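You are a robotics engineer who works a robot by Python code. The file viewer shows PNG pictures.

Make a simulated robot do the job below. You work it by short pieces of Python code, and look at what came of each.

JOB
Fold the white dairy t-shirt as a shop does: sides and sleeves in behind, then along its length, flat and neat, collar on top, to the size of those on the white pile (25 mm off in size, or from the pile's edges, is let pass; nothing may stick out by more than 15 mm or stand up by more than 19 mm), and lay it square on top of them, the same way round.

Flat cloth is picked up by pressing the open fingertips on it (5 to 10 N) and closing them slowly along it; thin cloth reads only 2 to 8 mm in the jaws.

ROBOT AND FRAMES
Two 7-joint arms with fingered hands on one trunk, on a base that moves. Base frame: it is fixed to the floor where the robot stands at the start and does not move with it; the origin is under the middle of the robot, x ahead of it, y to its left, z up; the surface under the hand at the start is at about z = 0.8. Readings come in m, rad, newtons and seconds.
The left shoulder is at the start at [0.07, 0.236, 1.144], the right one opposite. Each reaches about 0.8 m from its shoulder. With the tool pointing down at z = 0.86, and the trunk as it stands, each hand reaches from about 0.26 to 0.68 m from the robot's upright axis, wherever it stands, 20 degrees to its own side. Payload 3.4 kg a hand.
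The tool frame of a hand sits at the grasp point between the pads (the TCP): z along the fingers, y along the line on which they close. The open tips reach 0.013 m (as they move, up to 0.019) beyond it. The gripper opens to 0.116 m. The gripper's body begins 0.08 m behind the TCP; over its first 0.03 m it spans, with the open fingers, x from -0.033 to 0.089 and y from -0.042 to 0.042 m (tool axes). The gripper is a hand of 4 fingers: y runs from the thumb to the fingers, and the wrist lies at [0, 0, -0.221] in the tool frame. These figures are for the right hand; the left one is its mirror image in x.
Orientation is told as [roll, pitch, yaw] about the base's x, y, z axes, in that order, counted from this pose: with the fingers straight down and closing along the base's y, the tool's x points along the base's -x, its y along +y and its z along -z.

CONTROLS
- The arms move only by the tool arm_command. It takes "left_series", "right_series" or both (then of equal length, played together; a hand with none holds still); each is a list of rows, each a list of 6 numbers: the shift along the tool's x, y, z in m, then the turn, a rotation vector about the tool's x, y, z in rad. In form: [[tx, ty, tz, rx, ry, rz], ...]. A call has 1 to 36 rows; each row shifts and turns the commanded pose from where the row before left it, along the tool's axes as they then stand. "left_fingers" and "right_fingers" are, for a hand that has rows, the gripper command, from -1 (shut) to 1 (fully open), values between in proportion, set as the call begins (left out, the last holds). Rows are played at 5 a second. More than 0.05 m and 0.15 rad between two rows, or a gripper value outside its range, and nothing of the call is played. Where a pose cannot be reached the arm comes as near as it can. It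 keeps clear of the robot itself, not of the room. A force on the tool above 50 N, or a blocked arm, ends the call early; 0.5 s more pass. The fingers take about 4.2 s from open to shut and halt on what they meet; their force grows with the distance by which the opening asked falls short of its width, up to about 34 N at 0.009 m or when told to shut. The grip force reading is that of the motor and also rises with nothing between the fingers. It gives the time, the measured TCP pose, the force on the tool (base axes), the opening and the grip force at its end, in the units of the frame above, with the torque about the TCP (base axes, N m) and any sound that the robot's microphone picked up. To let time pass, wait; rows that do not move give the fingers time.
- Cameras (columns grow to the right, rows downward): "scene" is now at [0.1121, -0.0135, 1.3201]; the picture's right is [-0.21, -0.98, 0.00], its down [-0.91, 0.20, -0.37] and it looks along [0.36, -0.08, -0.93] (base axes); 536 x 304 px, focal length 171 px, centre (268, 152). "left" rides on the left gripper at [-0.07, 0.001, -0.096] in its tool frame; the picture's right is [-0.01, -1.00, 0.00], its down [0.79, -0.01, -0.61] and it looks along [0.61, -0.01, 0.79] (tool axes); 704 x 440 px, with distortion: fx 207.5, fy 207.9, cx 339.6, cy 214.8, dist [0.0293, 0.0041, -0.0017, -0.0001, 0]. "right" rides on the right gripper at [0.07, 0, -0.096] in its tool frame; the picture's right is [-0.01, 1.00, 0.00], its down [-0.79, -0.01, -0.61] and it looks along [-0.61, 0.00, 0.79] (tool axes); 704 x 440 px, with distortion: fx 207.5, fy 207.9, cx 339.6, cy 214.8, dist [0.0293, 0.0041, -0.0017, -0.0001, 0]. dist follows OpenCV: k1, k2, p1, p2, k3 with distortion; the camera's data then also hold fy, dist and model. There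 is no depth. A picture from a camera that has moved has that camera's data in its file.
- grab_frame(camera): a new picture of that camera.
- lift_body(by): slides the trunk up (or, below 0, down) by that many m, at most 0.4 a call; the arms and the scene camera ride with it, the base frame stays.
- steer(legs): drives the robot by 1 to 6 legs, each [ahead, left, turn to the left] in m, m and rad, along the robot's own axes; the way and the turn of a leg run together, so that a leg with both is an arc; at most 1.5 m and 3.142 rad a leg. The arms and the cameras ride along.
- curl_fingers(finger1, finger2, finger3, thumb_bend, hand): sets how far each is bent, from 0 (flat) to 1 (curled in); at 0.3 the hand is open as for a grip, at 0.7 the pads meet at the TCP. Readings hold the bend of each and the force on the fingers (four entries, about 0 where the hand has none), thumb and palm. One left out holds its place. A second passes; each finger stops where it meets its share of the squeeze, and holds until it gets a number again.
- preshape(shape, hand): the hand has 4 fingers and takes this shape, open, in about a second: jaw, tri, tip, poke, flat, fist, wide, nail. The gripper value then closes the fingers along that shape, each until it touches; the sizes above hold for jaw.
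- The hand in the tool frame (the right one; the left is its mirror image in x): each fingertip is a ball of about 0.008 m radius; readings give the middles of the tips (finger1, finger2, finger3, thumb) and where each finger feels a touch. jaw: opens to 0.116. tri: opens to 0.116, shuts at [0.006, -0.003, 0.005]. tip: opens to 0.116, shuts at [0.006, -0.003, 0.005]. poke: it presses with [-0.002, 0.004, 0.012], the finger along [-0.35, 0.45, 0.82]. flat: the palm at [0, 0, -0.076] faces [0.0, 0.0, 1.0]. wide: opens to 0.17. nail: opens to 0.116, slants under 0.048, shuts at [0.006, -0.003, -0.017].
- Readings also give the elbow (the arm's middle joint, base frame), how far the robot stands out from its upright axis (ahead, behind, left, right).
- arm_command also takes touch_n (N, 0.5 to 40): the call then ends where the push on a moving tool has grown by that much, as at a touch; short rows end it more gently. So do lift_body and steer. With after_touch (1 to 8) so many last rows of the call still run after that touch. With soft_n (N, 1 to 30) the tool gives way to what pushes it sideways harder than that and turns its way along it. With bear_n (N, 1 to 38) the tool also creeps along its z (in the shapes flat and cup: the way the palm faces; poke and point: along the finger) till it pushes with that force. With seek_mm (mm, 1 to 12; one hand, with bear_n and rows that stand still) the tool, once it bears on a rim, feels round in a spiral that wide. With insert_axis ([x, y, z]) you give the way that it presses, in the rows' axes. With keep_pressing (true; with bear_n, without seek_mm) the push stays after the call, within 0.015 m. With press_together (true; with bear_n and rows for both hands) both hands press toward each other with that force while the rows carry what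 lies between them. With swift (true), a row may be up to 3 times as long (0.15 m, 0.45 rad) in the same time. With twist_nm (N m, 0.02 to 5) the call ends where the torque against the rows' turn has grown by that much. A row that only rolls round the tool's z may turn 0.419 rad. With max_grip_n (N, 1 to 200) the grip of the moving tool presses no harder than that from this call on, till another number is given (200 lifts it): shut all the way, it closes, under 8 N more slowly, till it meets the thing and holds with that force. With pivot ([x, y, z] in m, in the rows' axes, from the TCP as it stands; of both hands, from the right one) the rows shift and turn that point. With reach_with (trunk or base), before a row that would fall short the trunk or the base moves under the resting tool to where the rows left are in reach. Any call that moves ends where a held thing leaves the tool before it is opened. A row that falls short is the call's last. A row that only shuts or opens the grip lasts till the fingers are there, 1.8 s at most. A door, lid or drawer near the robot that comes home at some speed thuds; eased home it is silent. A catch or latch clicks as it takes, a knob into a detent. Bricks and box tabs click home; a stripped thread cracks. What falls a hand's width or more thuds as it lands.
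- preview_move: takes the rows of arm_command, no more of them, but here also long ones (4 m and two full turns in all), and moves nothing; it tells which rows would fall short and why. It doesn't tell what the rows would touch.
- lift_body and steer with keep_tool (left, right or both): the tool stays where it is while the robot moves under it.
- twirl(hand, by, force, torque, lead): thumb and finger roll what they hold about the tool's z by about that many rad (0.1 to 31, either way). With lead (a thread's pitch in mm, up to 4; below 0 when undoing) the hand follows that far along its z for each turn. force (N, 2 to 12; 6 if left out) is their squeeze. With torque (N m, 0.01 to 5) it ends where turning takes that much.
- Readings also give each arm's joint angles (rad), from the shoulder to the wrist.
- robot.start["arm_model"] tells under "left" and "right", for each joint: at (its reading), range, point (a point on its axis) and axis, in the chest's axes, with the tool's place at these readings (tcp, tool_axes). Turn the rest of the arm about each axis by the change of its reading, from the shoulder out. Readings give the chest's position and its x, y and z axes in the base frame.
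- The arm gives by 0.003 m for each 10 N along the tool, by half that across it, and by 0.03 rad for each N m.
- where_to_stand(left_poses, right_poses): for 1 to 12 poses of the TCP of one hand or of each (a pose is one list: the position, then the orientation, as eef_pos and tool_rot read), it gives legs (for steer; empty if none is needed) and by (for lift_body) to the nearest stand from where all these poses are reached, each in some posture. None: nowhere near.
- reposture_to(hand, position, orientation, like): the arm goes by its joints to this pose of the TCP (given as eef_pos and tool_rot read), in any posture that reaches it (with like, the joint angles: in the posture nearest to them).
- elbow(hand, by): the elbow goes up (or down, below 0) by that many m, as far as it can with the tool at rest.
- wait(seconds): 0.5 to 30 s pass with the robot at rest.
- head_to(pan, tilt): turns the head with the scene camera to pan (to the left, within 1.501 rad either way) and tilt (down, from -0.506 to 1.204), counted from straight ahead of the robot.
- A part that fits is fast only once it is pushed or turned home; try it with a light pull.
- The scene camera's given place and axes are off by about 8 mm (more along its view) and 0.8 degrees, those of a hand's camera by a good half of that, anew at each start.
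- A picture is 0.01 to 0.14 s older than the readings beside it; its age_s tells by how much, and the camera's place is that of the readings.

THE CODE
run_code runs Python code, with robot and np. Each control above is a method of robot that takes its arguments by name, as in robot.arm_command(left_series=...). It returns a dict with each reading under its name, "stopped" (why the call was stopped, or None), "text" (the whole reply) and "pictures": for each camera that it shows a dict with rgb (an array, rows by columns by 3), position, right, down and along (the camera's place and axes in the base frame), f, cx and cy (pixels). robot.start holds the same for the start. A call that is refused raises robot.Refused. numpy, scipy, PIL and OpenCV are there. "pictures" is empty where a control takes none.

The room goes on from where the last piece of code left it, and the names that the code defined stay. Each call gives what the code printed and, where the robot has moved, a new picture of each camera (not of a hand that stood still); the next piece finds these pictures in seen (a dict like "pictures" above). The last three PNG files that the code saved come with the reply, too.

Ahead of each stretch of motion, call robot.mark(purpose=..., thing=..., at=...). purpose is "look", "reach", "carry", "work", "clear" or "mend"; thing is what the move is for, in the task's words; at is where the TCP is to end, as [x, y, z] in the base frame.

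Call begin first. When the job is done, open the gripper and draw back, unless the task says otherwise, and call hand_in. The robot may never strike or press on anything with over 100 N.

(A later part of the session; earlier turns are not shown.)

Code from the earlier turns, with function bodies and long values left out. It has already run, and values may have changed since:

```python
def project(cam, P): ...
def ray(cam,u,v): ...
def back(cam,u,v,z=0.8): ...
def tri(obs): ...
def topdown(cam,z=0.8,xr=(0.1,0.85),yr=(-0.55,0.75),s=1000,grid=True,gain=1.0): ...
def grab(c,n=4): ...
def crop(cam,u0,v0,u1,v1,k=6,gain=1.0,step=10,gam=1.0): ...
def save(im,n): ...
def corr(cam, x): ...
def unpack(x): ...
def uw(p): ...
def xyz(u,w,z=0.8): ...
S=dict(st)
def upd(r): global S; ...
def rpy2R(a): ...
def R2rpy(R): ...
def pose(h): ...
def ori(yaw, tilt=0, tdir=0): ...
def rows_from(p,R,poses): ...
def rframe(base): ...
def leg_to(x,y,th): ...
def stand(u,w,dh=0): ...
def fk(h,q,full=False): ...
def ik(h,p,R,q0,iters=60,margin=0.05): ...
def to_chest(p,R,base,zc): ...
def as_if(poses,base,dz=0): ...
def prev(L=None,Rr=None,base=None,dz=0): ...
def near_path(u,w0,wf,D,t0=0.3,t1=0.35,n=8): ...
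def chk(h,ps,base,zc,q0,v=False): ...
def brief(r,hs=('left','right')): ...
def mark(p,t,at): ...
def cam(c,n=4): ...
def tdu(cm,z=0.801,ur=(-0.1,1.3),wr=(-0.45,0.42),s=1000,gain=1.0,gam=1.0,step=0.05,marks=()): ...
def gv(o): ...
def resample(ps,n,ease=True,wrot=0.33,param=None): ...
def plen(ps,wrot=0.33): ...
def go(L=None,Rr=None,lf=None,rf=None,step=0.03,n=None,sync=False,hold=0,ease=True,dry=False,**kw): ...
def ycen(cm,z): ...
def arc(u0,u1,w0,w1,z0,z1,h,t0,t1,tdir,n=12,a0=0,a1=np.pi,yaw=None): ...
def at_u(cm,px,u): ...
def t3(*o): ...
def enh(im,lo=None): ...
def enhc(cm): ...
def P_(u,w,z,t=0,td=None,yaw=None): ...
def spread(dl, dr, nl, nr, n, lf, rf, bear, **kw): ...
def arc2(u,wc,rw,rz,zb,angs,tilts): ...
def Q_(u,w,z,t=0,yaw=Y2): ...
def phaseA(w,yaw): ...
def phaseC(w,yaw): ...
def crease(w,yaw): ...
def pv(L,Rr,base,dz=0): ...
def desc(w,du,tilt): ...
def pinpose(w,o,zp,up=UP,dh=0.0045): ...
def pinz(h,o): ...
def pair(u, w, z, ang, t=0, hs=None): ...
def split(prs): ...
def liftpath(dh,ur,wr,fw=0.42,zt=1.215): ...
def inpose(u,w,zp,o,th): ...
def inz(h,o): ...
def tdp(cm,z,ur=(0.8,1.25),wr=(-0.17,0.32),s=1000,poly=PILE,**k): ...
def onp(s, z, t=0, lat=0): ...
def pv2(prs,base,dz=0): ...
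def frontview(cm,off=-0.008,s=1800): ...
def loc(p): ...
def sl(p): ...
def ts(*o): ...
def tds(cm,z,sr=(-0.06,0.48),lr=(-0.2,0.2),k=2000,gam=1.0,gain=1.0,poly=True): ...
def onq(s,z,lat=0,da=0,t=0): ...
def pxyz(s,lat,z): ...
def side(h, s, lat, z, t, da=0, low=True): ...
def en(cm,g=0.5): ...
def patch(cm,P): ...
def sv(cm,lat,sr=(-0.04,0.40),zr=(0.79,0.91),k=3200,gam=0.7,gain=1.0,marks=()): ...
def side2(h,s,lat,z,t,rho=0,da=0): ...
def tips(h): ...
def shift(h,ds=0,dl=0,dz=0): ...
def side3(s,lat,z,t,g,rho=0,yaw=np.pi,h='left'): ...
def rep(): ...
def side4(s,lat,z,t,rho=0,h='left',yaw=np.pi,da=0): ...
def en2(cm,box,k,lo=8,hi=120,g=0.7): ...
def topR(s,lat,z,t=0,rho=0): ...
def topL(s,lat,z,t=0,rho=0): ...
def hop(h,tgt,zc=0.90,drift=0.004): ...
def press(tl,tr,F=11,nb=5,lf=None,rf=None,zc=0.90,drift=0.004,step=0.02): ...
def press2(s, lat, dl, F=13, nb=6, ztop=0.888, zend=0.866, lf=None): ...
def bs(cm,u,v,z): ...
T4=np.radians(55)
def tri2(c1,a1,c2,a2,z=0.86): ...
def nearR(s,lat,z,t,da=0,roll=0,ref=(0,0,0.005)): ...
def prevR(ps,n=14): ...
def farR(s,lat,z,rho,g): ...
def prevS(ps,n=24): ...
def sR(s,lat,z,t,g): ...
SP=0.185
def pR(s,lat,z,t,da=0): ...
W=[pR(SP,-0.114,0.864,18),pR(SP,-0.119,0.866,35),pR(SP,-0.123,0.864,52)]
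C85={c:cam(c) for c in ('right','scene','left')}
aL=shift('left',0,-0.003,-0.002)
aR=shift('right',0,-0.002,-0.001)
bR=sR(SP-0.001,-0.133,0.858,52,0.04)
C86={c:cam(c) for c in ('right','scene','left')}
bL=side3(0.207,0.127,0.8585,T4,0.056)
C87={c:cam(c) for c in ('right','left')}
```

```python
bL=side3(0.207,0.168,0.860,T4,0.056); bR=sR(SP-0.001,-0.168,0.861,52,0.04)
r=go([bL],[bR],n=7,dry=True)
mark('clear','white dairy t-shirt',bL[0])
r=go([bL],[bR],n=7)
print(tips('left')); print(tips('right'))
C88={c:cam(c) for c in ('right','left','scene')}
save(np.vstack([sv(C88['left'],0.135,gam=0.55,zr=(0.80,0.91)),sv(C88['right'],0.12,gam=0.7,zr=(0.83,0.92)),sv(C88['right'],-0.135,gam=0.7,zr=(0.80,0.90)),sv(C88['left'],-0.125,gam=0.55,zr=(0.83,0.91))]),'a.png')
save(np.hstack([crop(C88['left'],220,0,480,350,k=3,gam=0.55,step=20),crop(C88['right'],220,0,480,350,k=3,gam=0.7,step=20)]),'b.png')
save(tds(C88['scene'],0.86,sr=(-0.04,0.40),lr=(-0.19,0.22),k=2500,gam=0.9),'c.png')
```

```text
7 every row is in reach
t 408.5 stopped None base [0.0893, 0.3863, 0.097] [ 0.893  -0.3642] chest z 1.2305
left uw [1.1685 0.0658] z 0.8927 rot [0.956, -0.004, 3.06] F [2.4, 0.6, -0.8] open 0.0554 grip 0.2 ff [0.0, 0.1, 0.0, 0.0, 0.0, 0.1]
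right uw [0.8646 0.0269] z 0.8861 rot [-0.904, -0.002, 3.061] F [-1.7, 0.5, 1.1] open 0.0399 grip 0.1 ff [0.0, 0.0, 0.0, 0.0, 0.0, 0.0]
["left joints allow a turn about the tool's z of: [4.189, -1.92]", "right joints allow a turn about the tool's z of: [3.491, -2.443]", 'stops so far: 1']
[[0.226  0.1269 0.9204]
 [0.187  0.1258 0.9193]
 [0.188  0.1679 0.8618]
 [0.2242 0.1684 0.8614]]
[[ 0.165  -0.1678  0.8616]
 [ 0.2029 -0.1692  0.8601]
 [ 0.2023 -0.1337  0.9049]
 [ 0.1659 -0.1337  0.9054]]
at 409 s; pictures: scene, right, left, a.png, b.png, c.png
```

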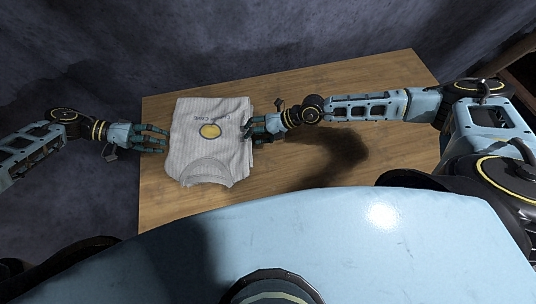

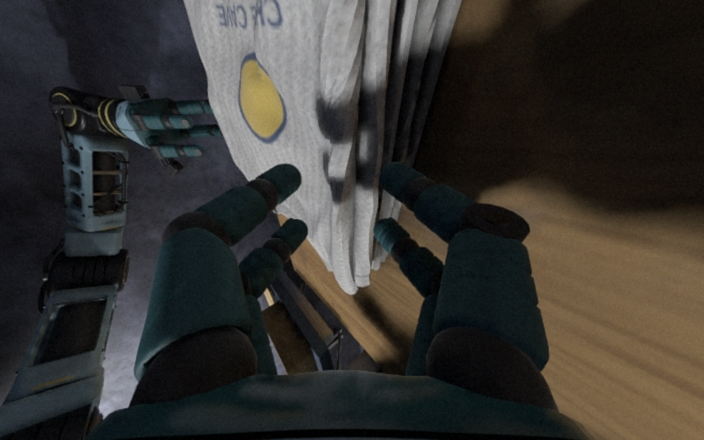

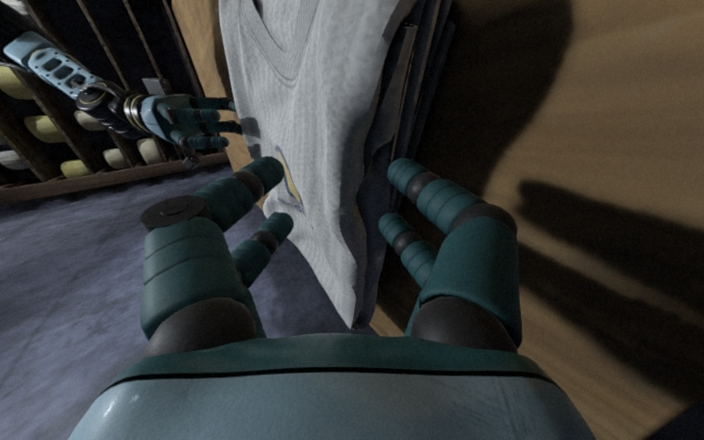

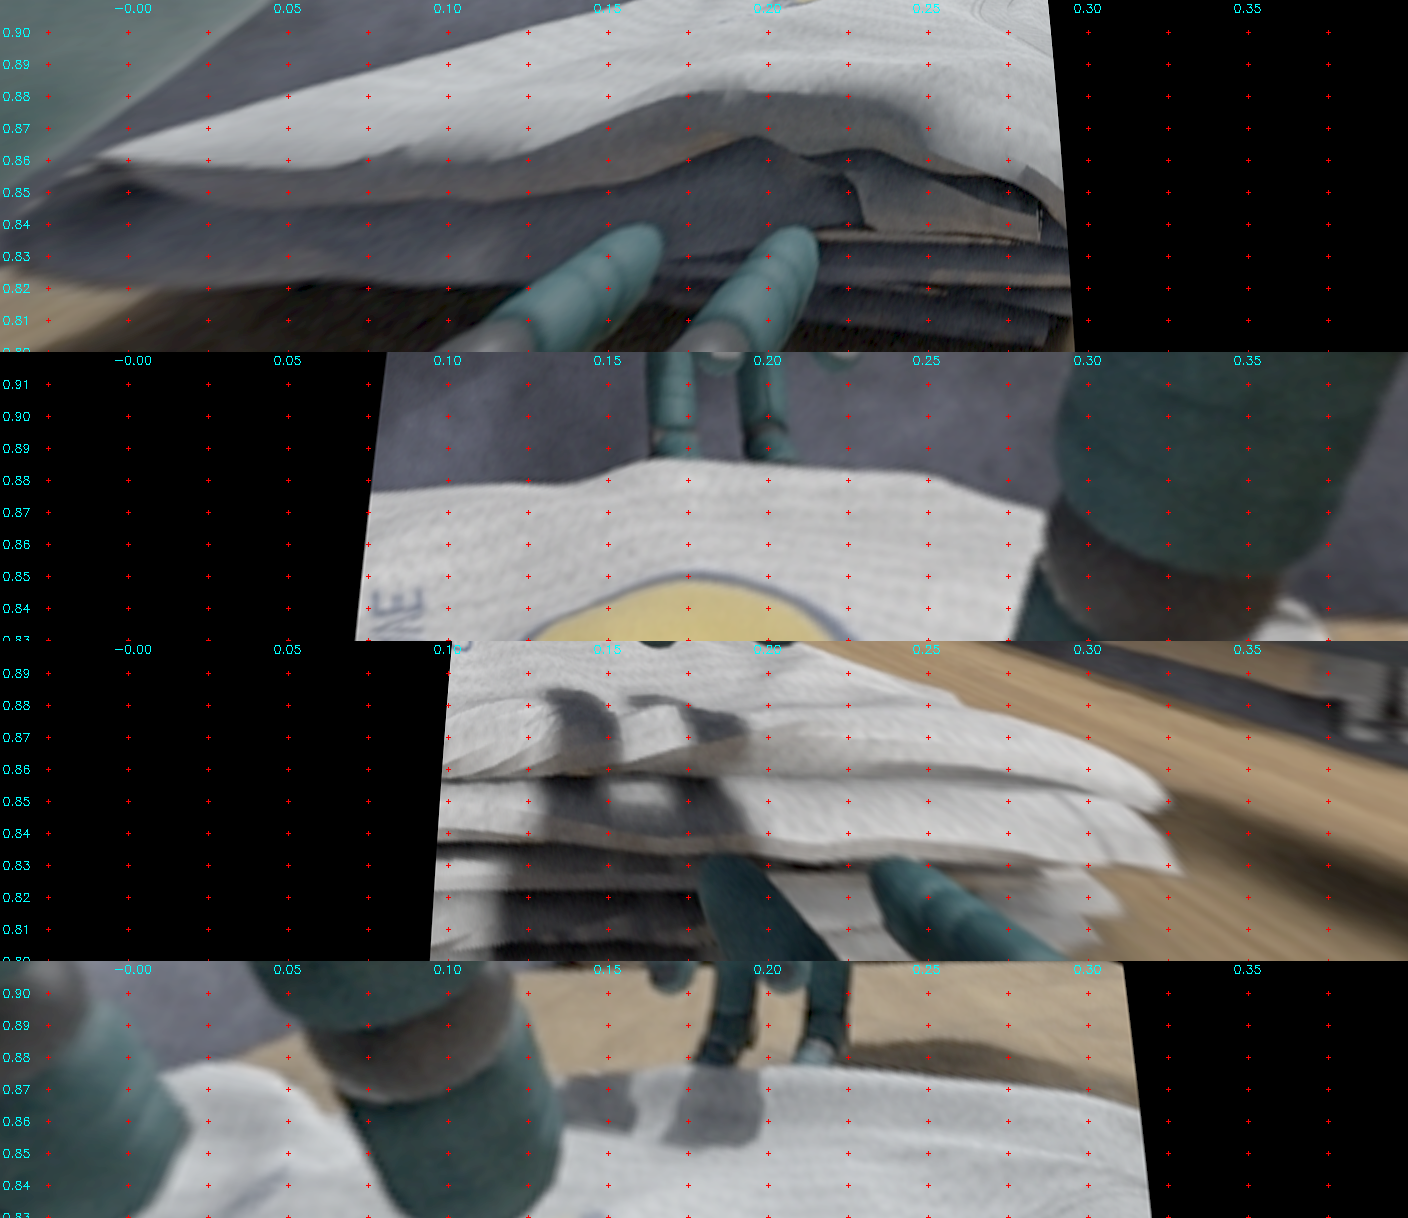

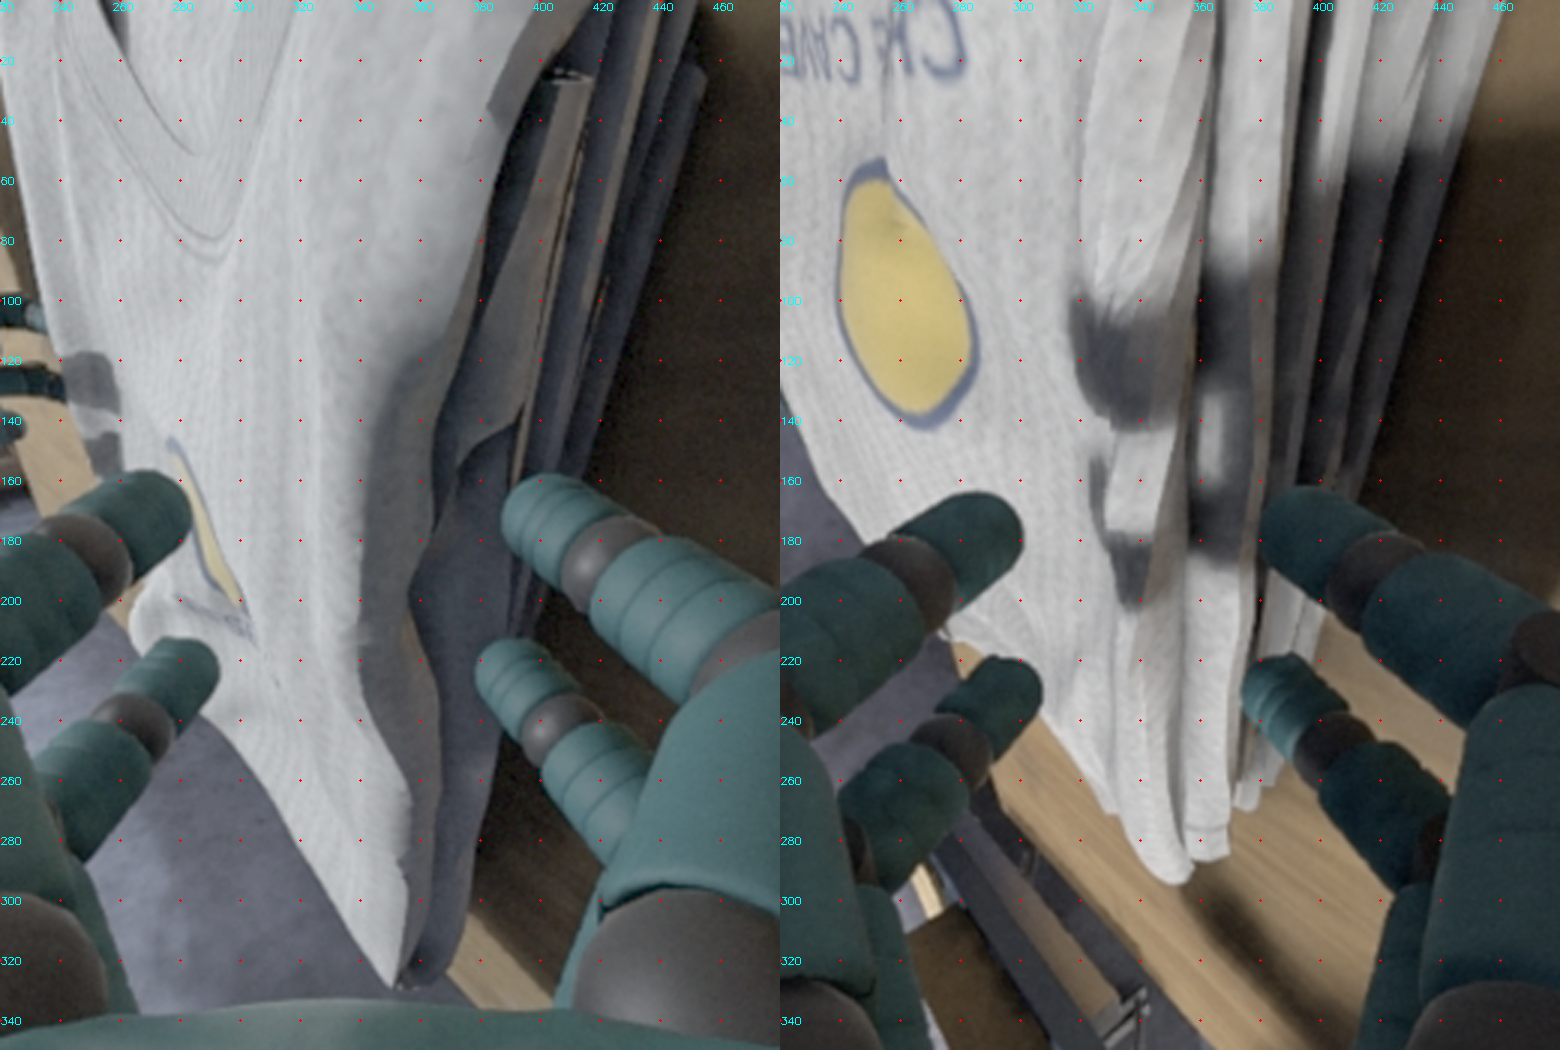

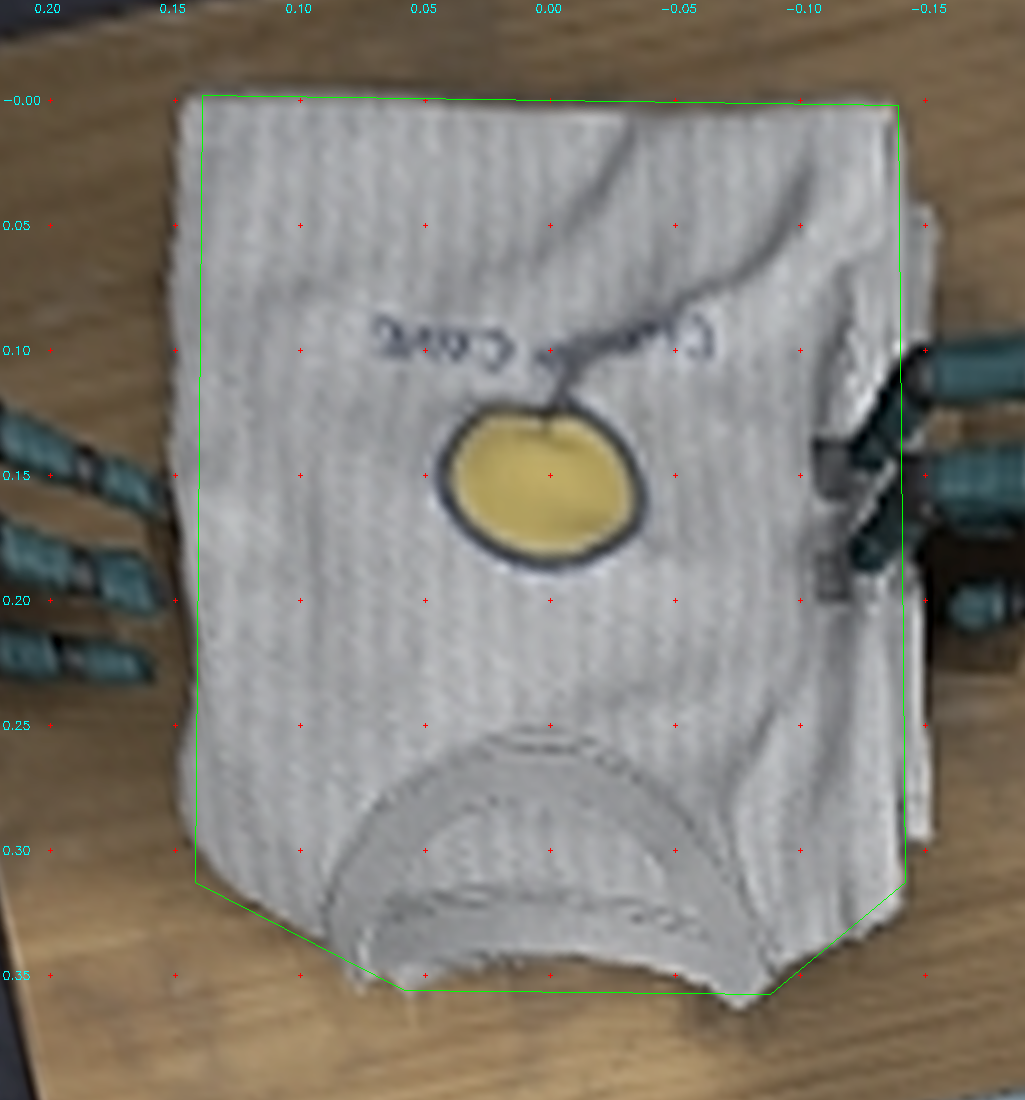

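```python
for c in ('left','right','scene'): print(c,sl(C88[c]['position']))
def pix(c,s,lat,z):
    uv=project(c,pxyz(s,lat,z)[None])[0]; return (c,uv[0],uv[1])
print('hem R corner',ts(pix(C88['right'],0.329,-0.135,0.828),pix(C88['scene'],0.295,-0.153,0.86)))
print('shoulder R',ts(pix(C88['right'],0.325,-0.135,0.850),pix(C88['scene'],0.318,-0.137,0.86)))
print('print near',ts((C88['right'],268,142),pix(C88['scene'],0.187,-0.002,0.86)))
print('print right',ts((C88['right'],285,112),pix(C88['scene'],0.158,-0.039,0.86)))
print('print far',ts((C88['right'],253,54),pix(C88['scene'],0.119,0.0,0.86)))
save(np.hstack([tds(C88['right'],z,sr=(0.08,0.36),lr=(-0.17,-0.09),k=4000,gam=0.7) for z in (0.84,0.85,0.865)]),'a.png')
save(np.hstack([tds(C88['left'],z,sr=(-0.03,0.30),lr=(0.08,0.17),k=4000,gam=0.5) for z in (0.84,0.855,0.87)]),'b.png')
save(tds(C88['scene'],0.845,sr=(-0.02,0.38),lr=(-0.18,-0.06),k=3500,gam=1.0),'c.png')
```

```text
left [0.2747 0.228  0.9489]
right [ 0.1138 -0.227   0.9437]
scene [ 0.4609 -0.1948  1.4169]
hem R corner (array([ 0.2913, -0.1516,  0.8483]), array([0.0005, 0.0005]))
shoulder R (array([ 0.3168, -0.1374,  0.8537]), array([0.0011, 0.0011]))
print near (array([ 0.1887, -0.0033,  0.8648]), array([0.0006, 0.0006]))
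print right (array([ 0.1553, -0.0376,  0.856 ]), array([0.0005, 0.0005]))
print far (array([0.1169, 0.0009, 0.8589]), array([0.0013, 0.0013]))
at 409 s; pictures: a.png, b.png, c.png
```

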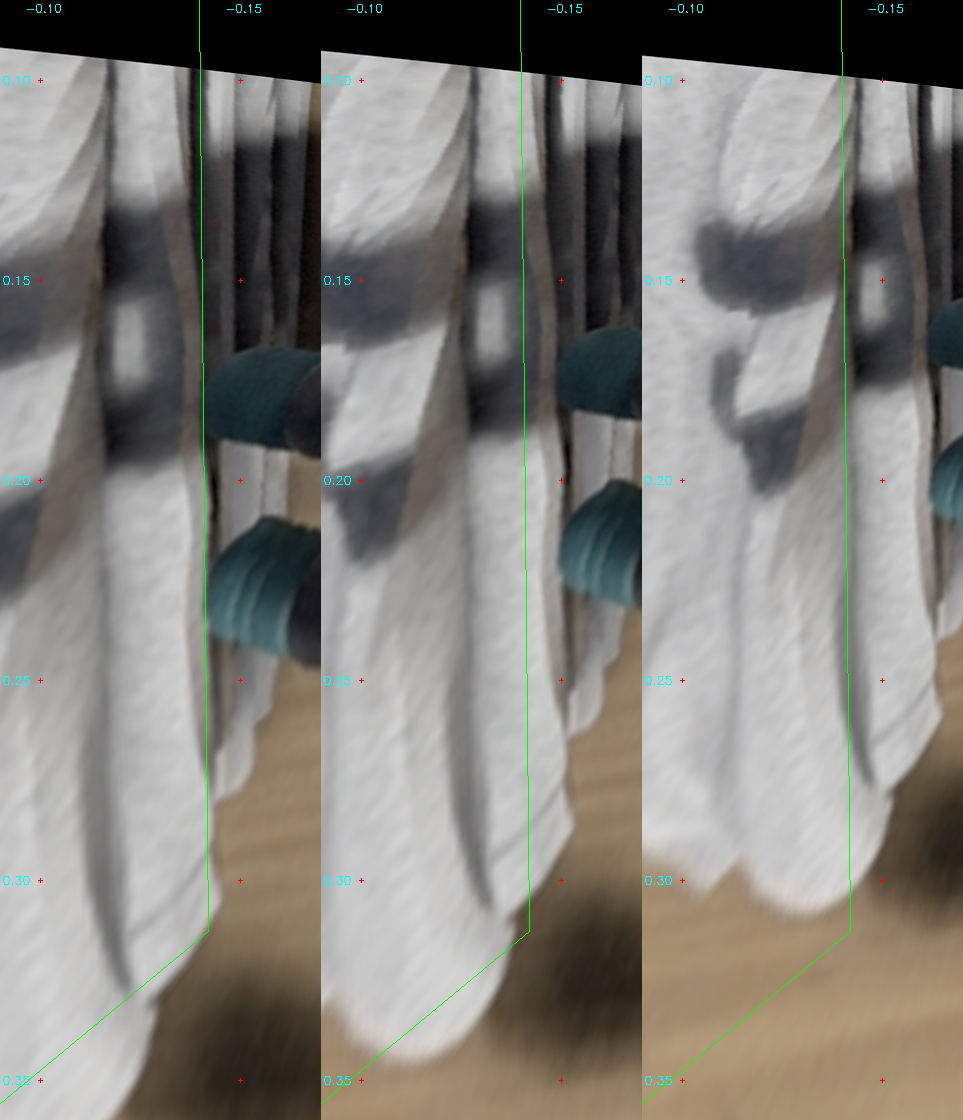

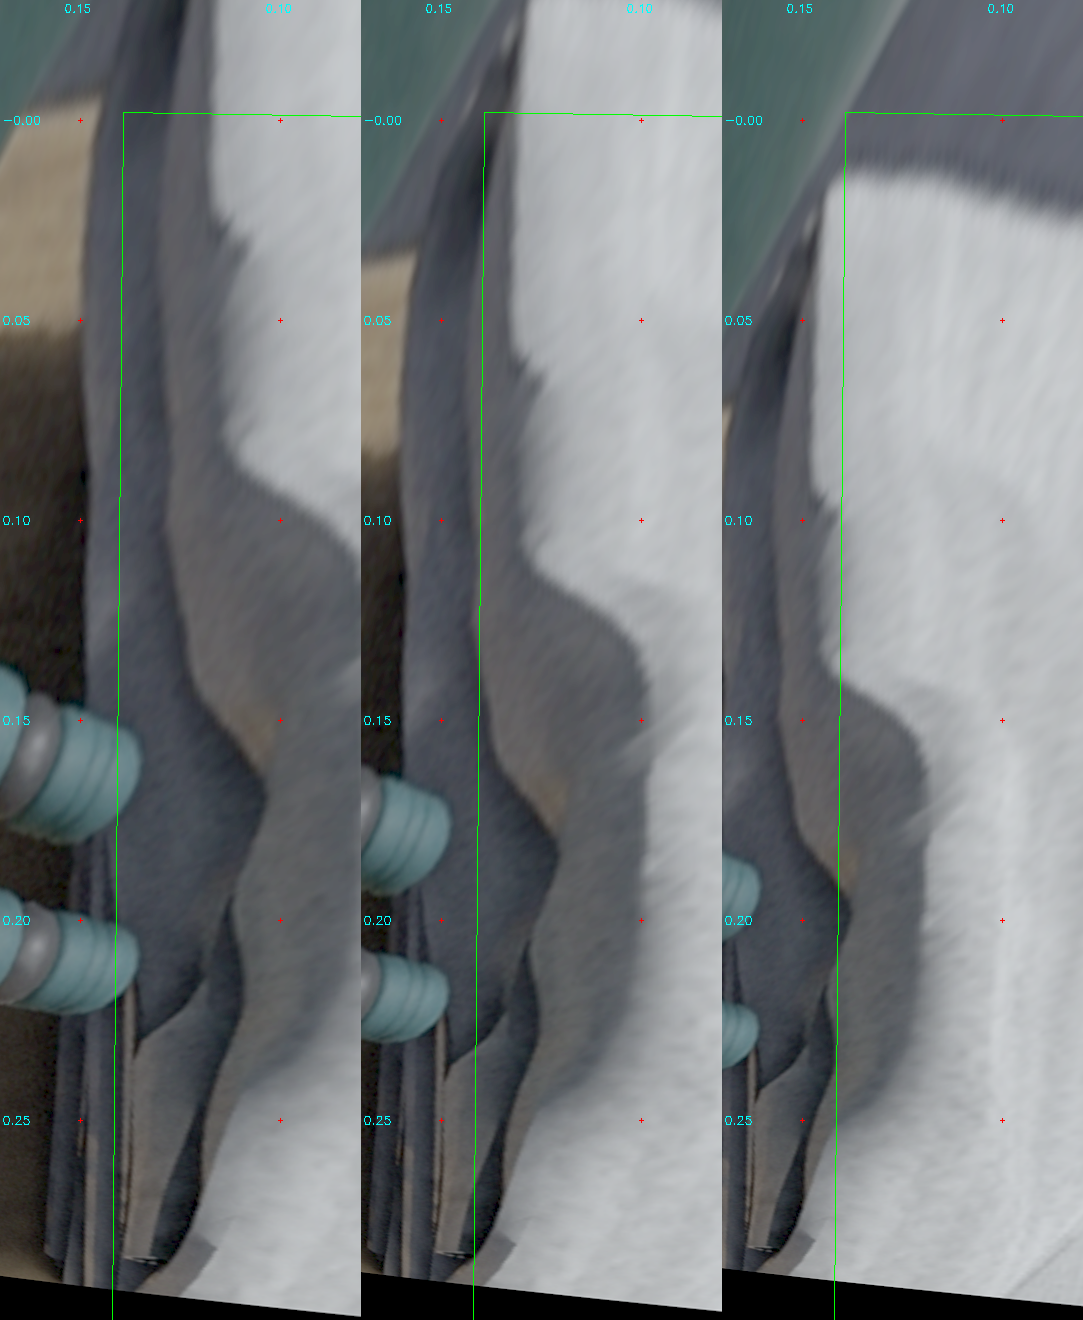

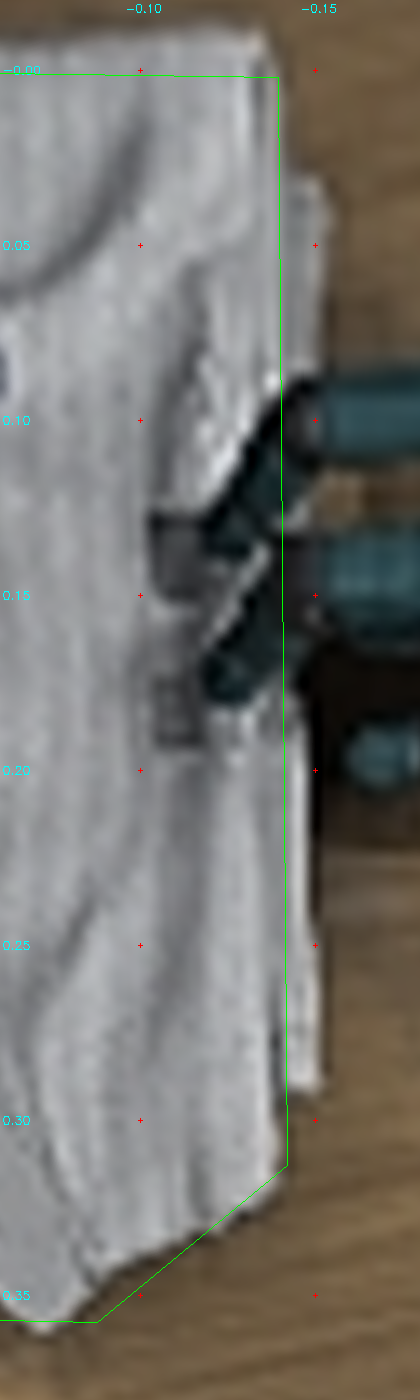

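```python
def pL(s,lat,z,t): return side4(s,lat,z,np.radians(t),h='left',yaw=np.pi)
WR=[sR(0.225,-0.168,0.864,48,0.04),sR(0.262,-0.160,0.858,45,0.04)]
WL=[side3(0.207,0.165,0.895,np.radians(38),0.04),pL(0.205,0.108,0.903,0)]
r=go(WL,WR,n=10,dry=True)
print(prevS(WR+[sR(0.262,-0.139,0.8495,45,0.04)],10))
mark('mend','white dairy t-shirt',WR[-1][0])
r=go(WL,WR,n=10,lf=gv(0.014),hold=2)
FR0=np.array(S['right_mean force']); MR0=np.array(S['right_moment']); FL0=np.array(S['left_mean force']); ML0=np.array(S['left_moment'])
print(tips('left')); print(tips('right'))
C89={c:cam(c) for c in ('right','left')}
save(np.hstack([crop(C89['left'],220,0,480,350,k=3,gam=0.55,step=20),crop(C89['right'],220,0,480,350,k=3,gam=0.7,step=20)]),'b.png')
save(np.hstack([tds(C89['left'],z,sr=(-0.03,0.30),lr=(0.06,0.17),k=4000,gam=0.5) for z in (0.84,0.87)]),'a.png')
```

```text
10 every row is in reach
every row is in reach
t 411.7 stopped None base [0.0893, 0.3863, 0.097] [ 0.893  -0.3642] chest z 1.23
left uw [1.1265 0.0589] z 0.9083 rot [0.005, 0.002, 3.054] F [0.5, -0.8, 0.5] open 0.0145 grip 0.0 ff [0.1, 0.1, 0.0, 0.1, 0.0, 0.0]
right uw [ 0.8909 -0.0476] z 0.8812 rot [-0.787, 0.0, 3.061] F [-1.1, 0.0, 0.9] open 0.0399 grip 0.0 ff [0.0, 0.0, 0.0, 0.1, 0.1, 0.0]
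["left joints allow a turn about the tool's z of: [5.236, -0.698]", "right joints allow a turn about the tool's z of: [4.014, -3.84]", 'stops so far: 1']
[[0.224  0.0937 0.9029]
 [0.187  0.0929 0.9043]
 [0.1859 0.1226 0.9034]
 [0.2232 0.1224 0.9034]]
[[ 0.2433 -0.1598  0.8585]
 [ 0.2811 -0.1614  0.857 ]
 [ 0.2807 -0.1209  0.8974]
 [ 0.2443 -0.1208  0.8979]]
at 412 s; pictures: scene, right, left, b.png, a.png
```

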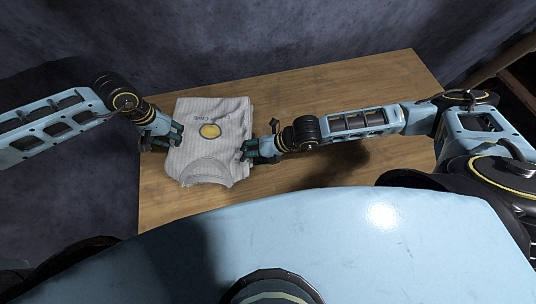

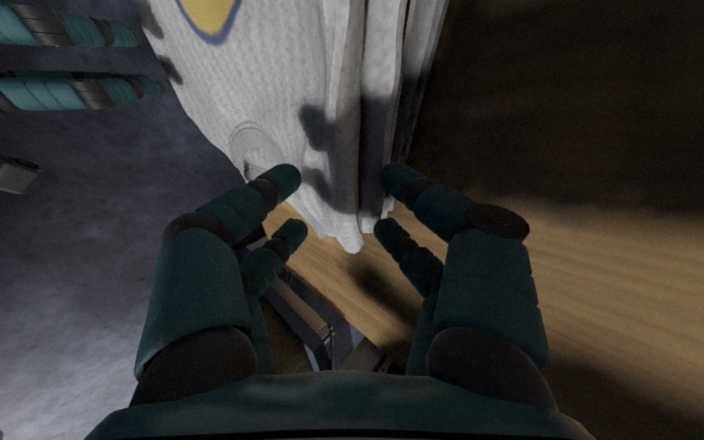

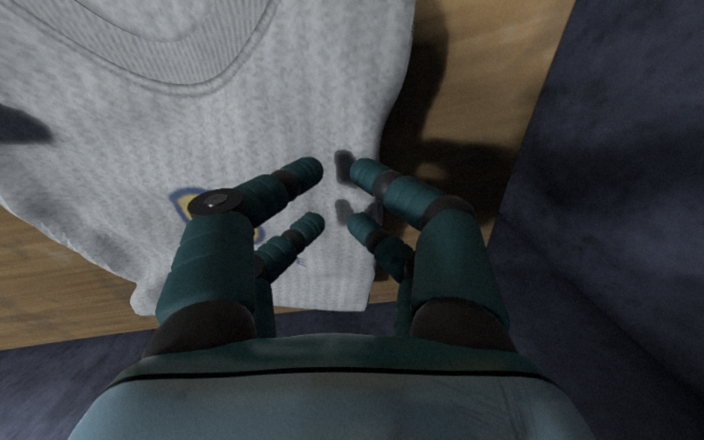

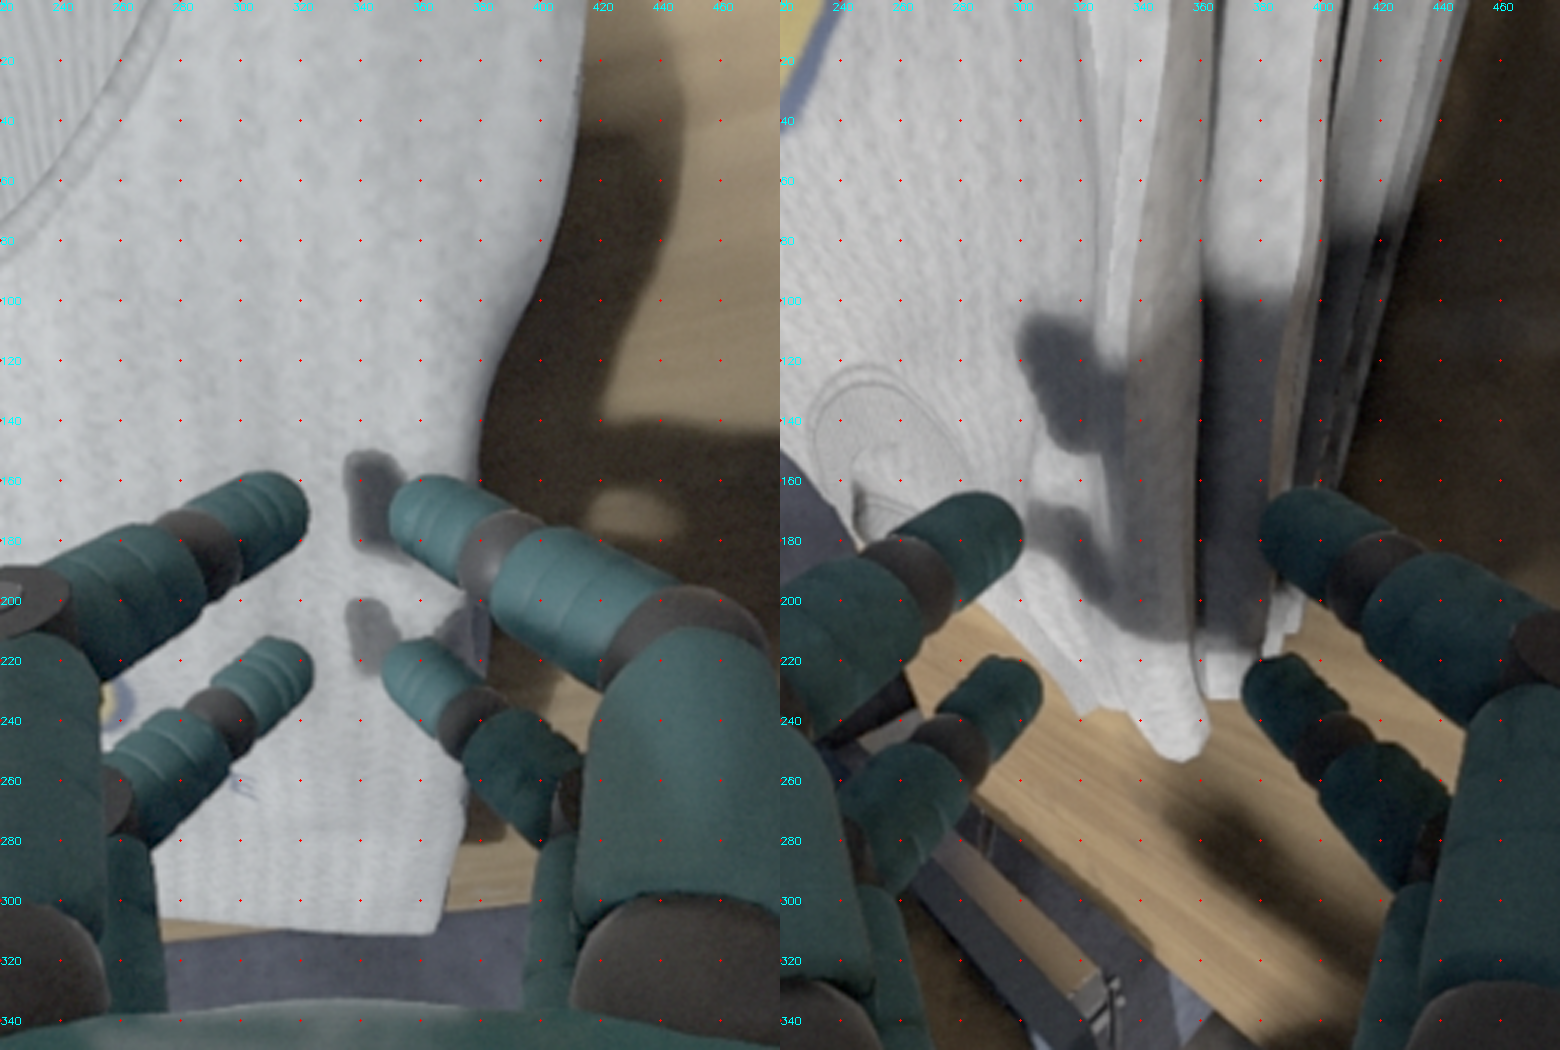

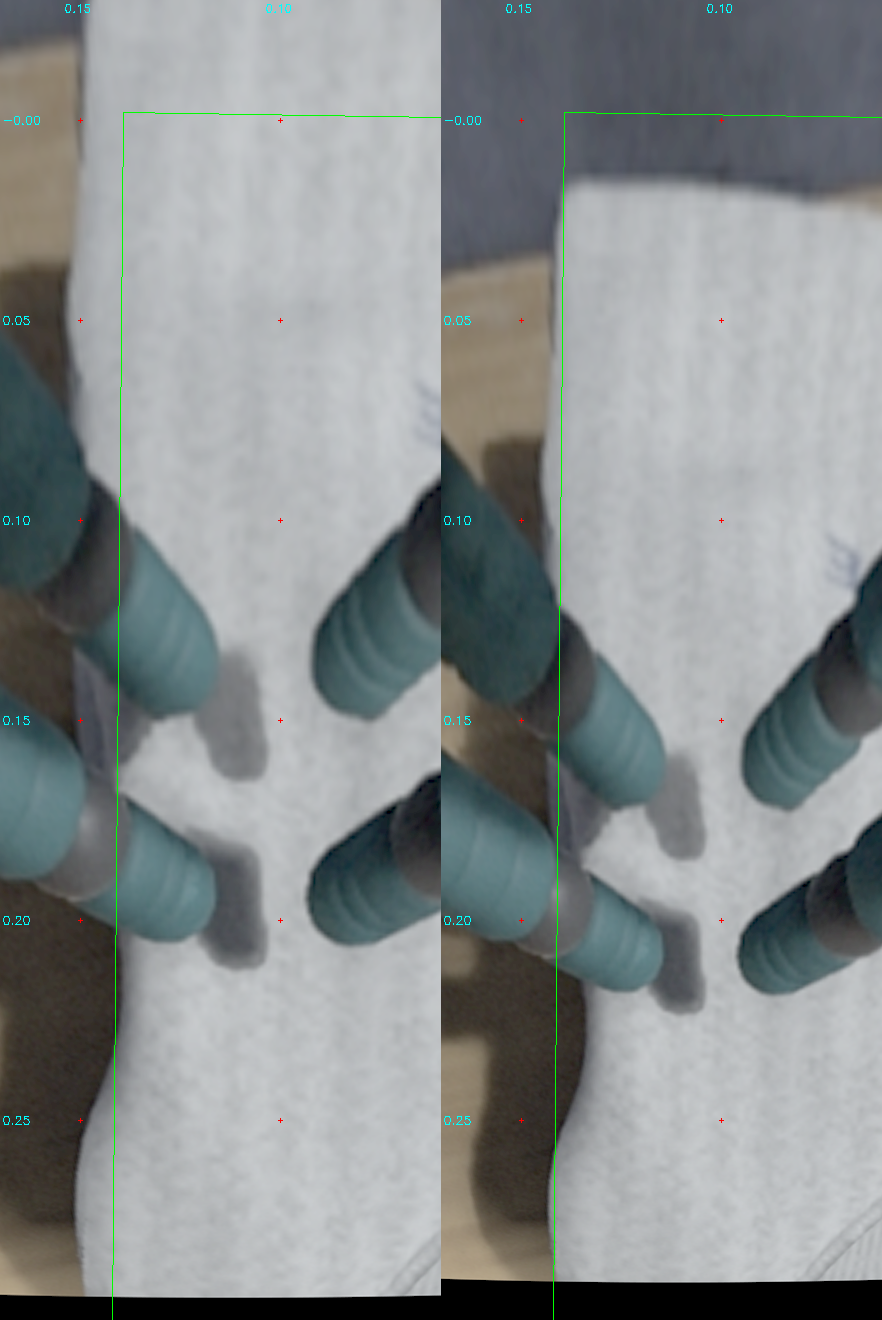

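```python
a=pL(0.205,0.106,0.872,0)
mark('mend','white dairy t-shirt',a[0])
r=go([a],None,n=4,touch_n=None) if False else go([a],None,n=4)
print(tips('left'),np.array(S['left_wrist_force'])-FL0)
r=robot.arm_command(left_series=[[0.]*6]*7,bear_n=11,keep_pressing=True); brief(r,['left'])
print(tips('left'))
W=[sR(0.262,-0.153,0.8515,45,0.04),sR(0.262,-0.148,0.8488,45,0.04),sR(0.262,-0.138,0.8492,45,0.04)]
mark('mend','white dairy t-shirt',W[-1][0])
r=go(None,W,n=7,hold=2)
rep(); print(tips('right'))
C90={c:cam(c) for c in ('right','left','scene')}
save(np.hstack([crop(C90['left'],220,0,480,350,k=3,gam=0.55,step=20),crop(C90['right'],220,0,480,350,k=3,gam=0.7,step=20)]),'b.png')
save(np.vstack([sv(C90['right'],0.12,gam=0.7,zr=(0.83,0.92)),sv(C90['right'],-0.135,gam=0.7,zr=(0.80,0.90))]),'a.png')
save(tds(C90['scene'],0.85,sr=(-0.04,0.40),lr=(-0.19,0.22),k=2500,gam=0.9),'c.png')
```

```text
t 413.0 stopped None base [0.0893, 0.3863, 0.097] [ 0.893  -0.3642] chest z 1.2301
left uw [1.1246 0.0588] z 0.8772 rot [-0.003, 0.002, 3.063] F [-0.2, -0.8, 1.0] open 0.0145 grip 0.0 ff [0.1, 0.0, 0.1, 0.0, 0.1, 0.0]
["left joints allow a turn about the tool's z of: [5.236, -0.698]", 'stops so far: 1']
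[[0.2236 0.0917 0.8717]
 [0.1866 0.0912 0.8731]
 [0.1858 0.1209 0.8724]
 [0.2231 0.1204 0.8724]] [-0.56 -0.1   0.42]
t 414.9 stopped None base [0.0893, 0.3863, 0.097] [ 0.893  -0.3642] chest z 1.2301
left uw [1.1248 0.0585] z 0.8662 rot [-0.003, 0.002, 3.063] F [0.3, -0.6, 4.8] open 0.0147 grip 0.0 ff [0.0, 0.0, 0.0, 0.0, 0.1, 0.1]
[[0.2236 0.0905 0.8629]
 [0.186  0.0919 0.8612]
 [0.1861 0.1211 0.8614]
 [0.2238 0.1214 0.8615]]
t 418.4 stopped None base [0.0893, 0.3863, 0.097] [ 0.893  -0.3642] chest z 1.2301
right uw [ 0.9128 -0.0433] z 0.8729 rot [-0.787, 0.0, 3.061] F [-2.1, -1.1, 1.4] open 0.0397 grip 0.0 ff [0.1, 0.0, 0.0, 0.0, 0.1, 0.0]
["right joints allow a turn about the tool's z of: [4.014, -4.014]", 'stops so far: 1']
dF L [-0.4  0.7  9.1] dM [ 0.04 -0.04  0.04] | dF R [-0.4 -0.8  0.1] dM [ 0.03 -0.07 -0.07]
[[ 0.2435 -0.1375  0.8502]
 [ 0.2815 -0.1377  0.8496]
 [ 0.2808 -0.0985  0.8891]
 [ 0.2444 -0.0984  0.8896]]
at 420 s; pictures: scene, right, left, b.png, a.png, c.png
```

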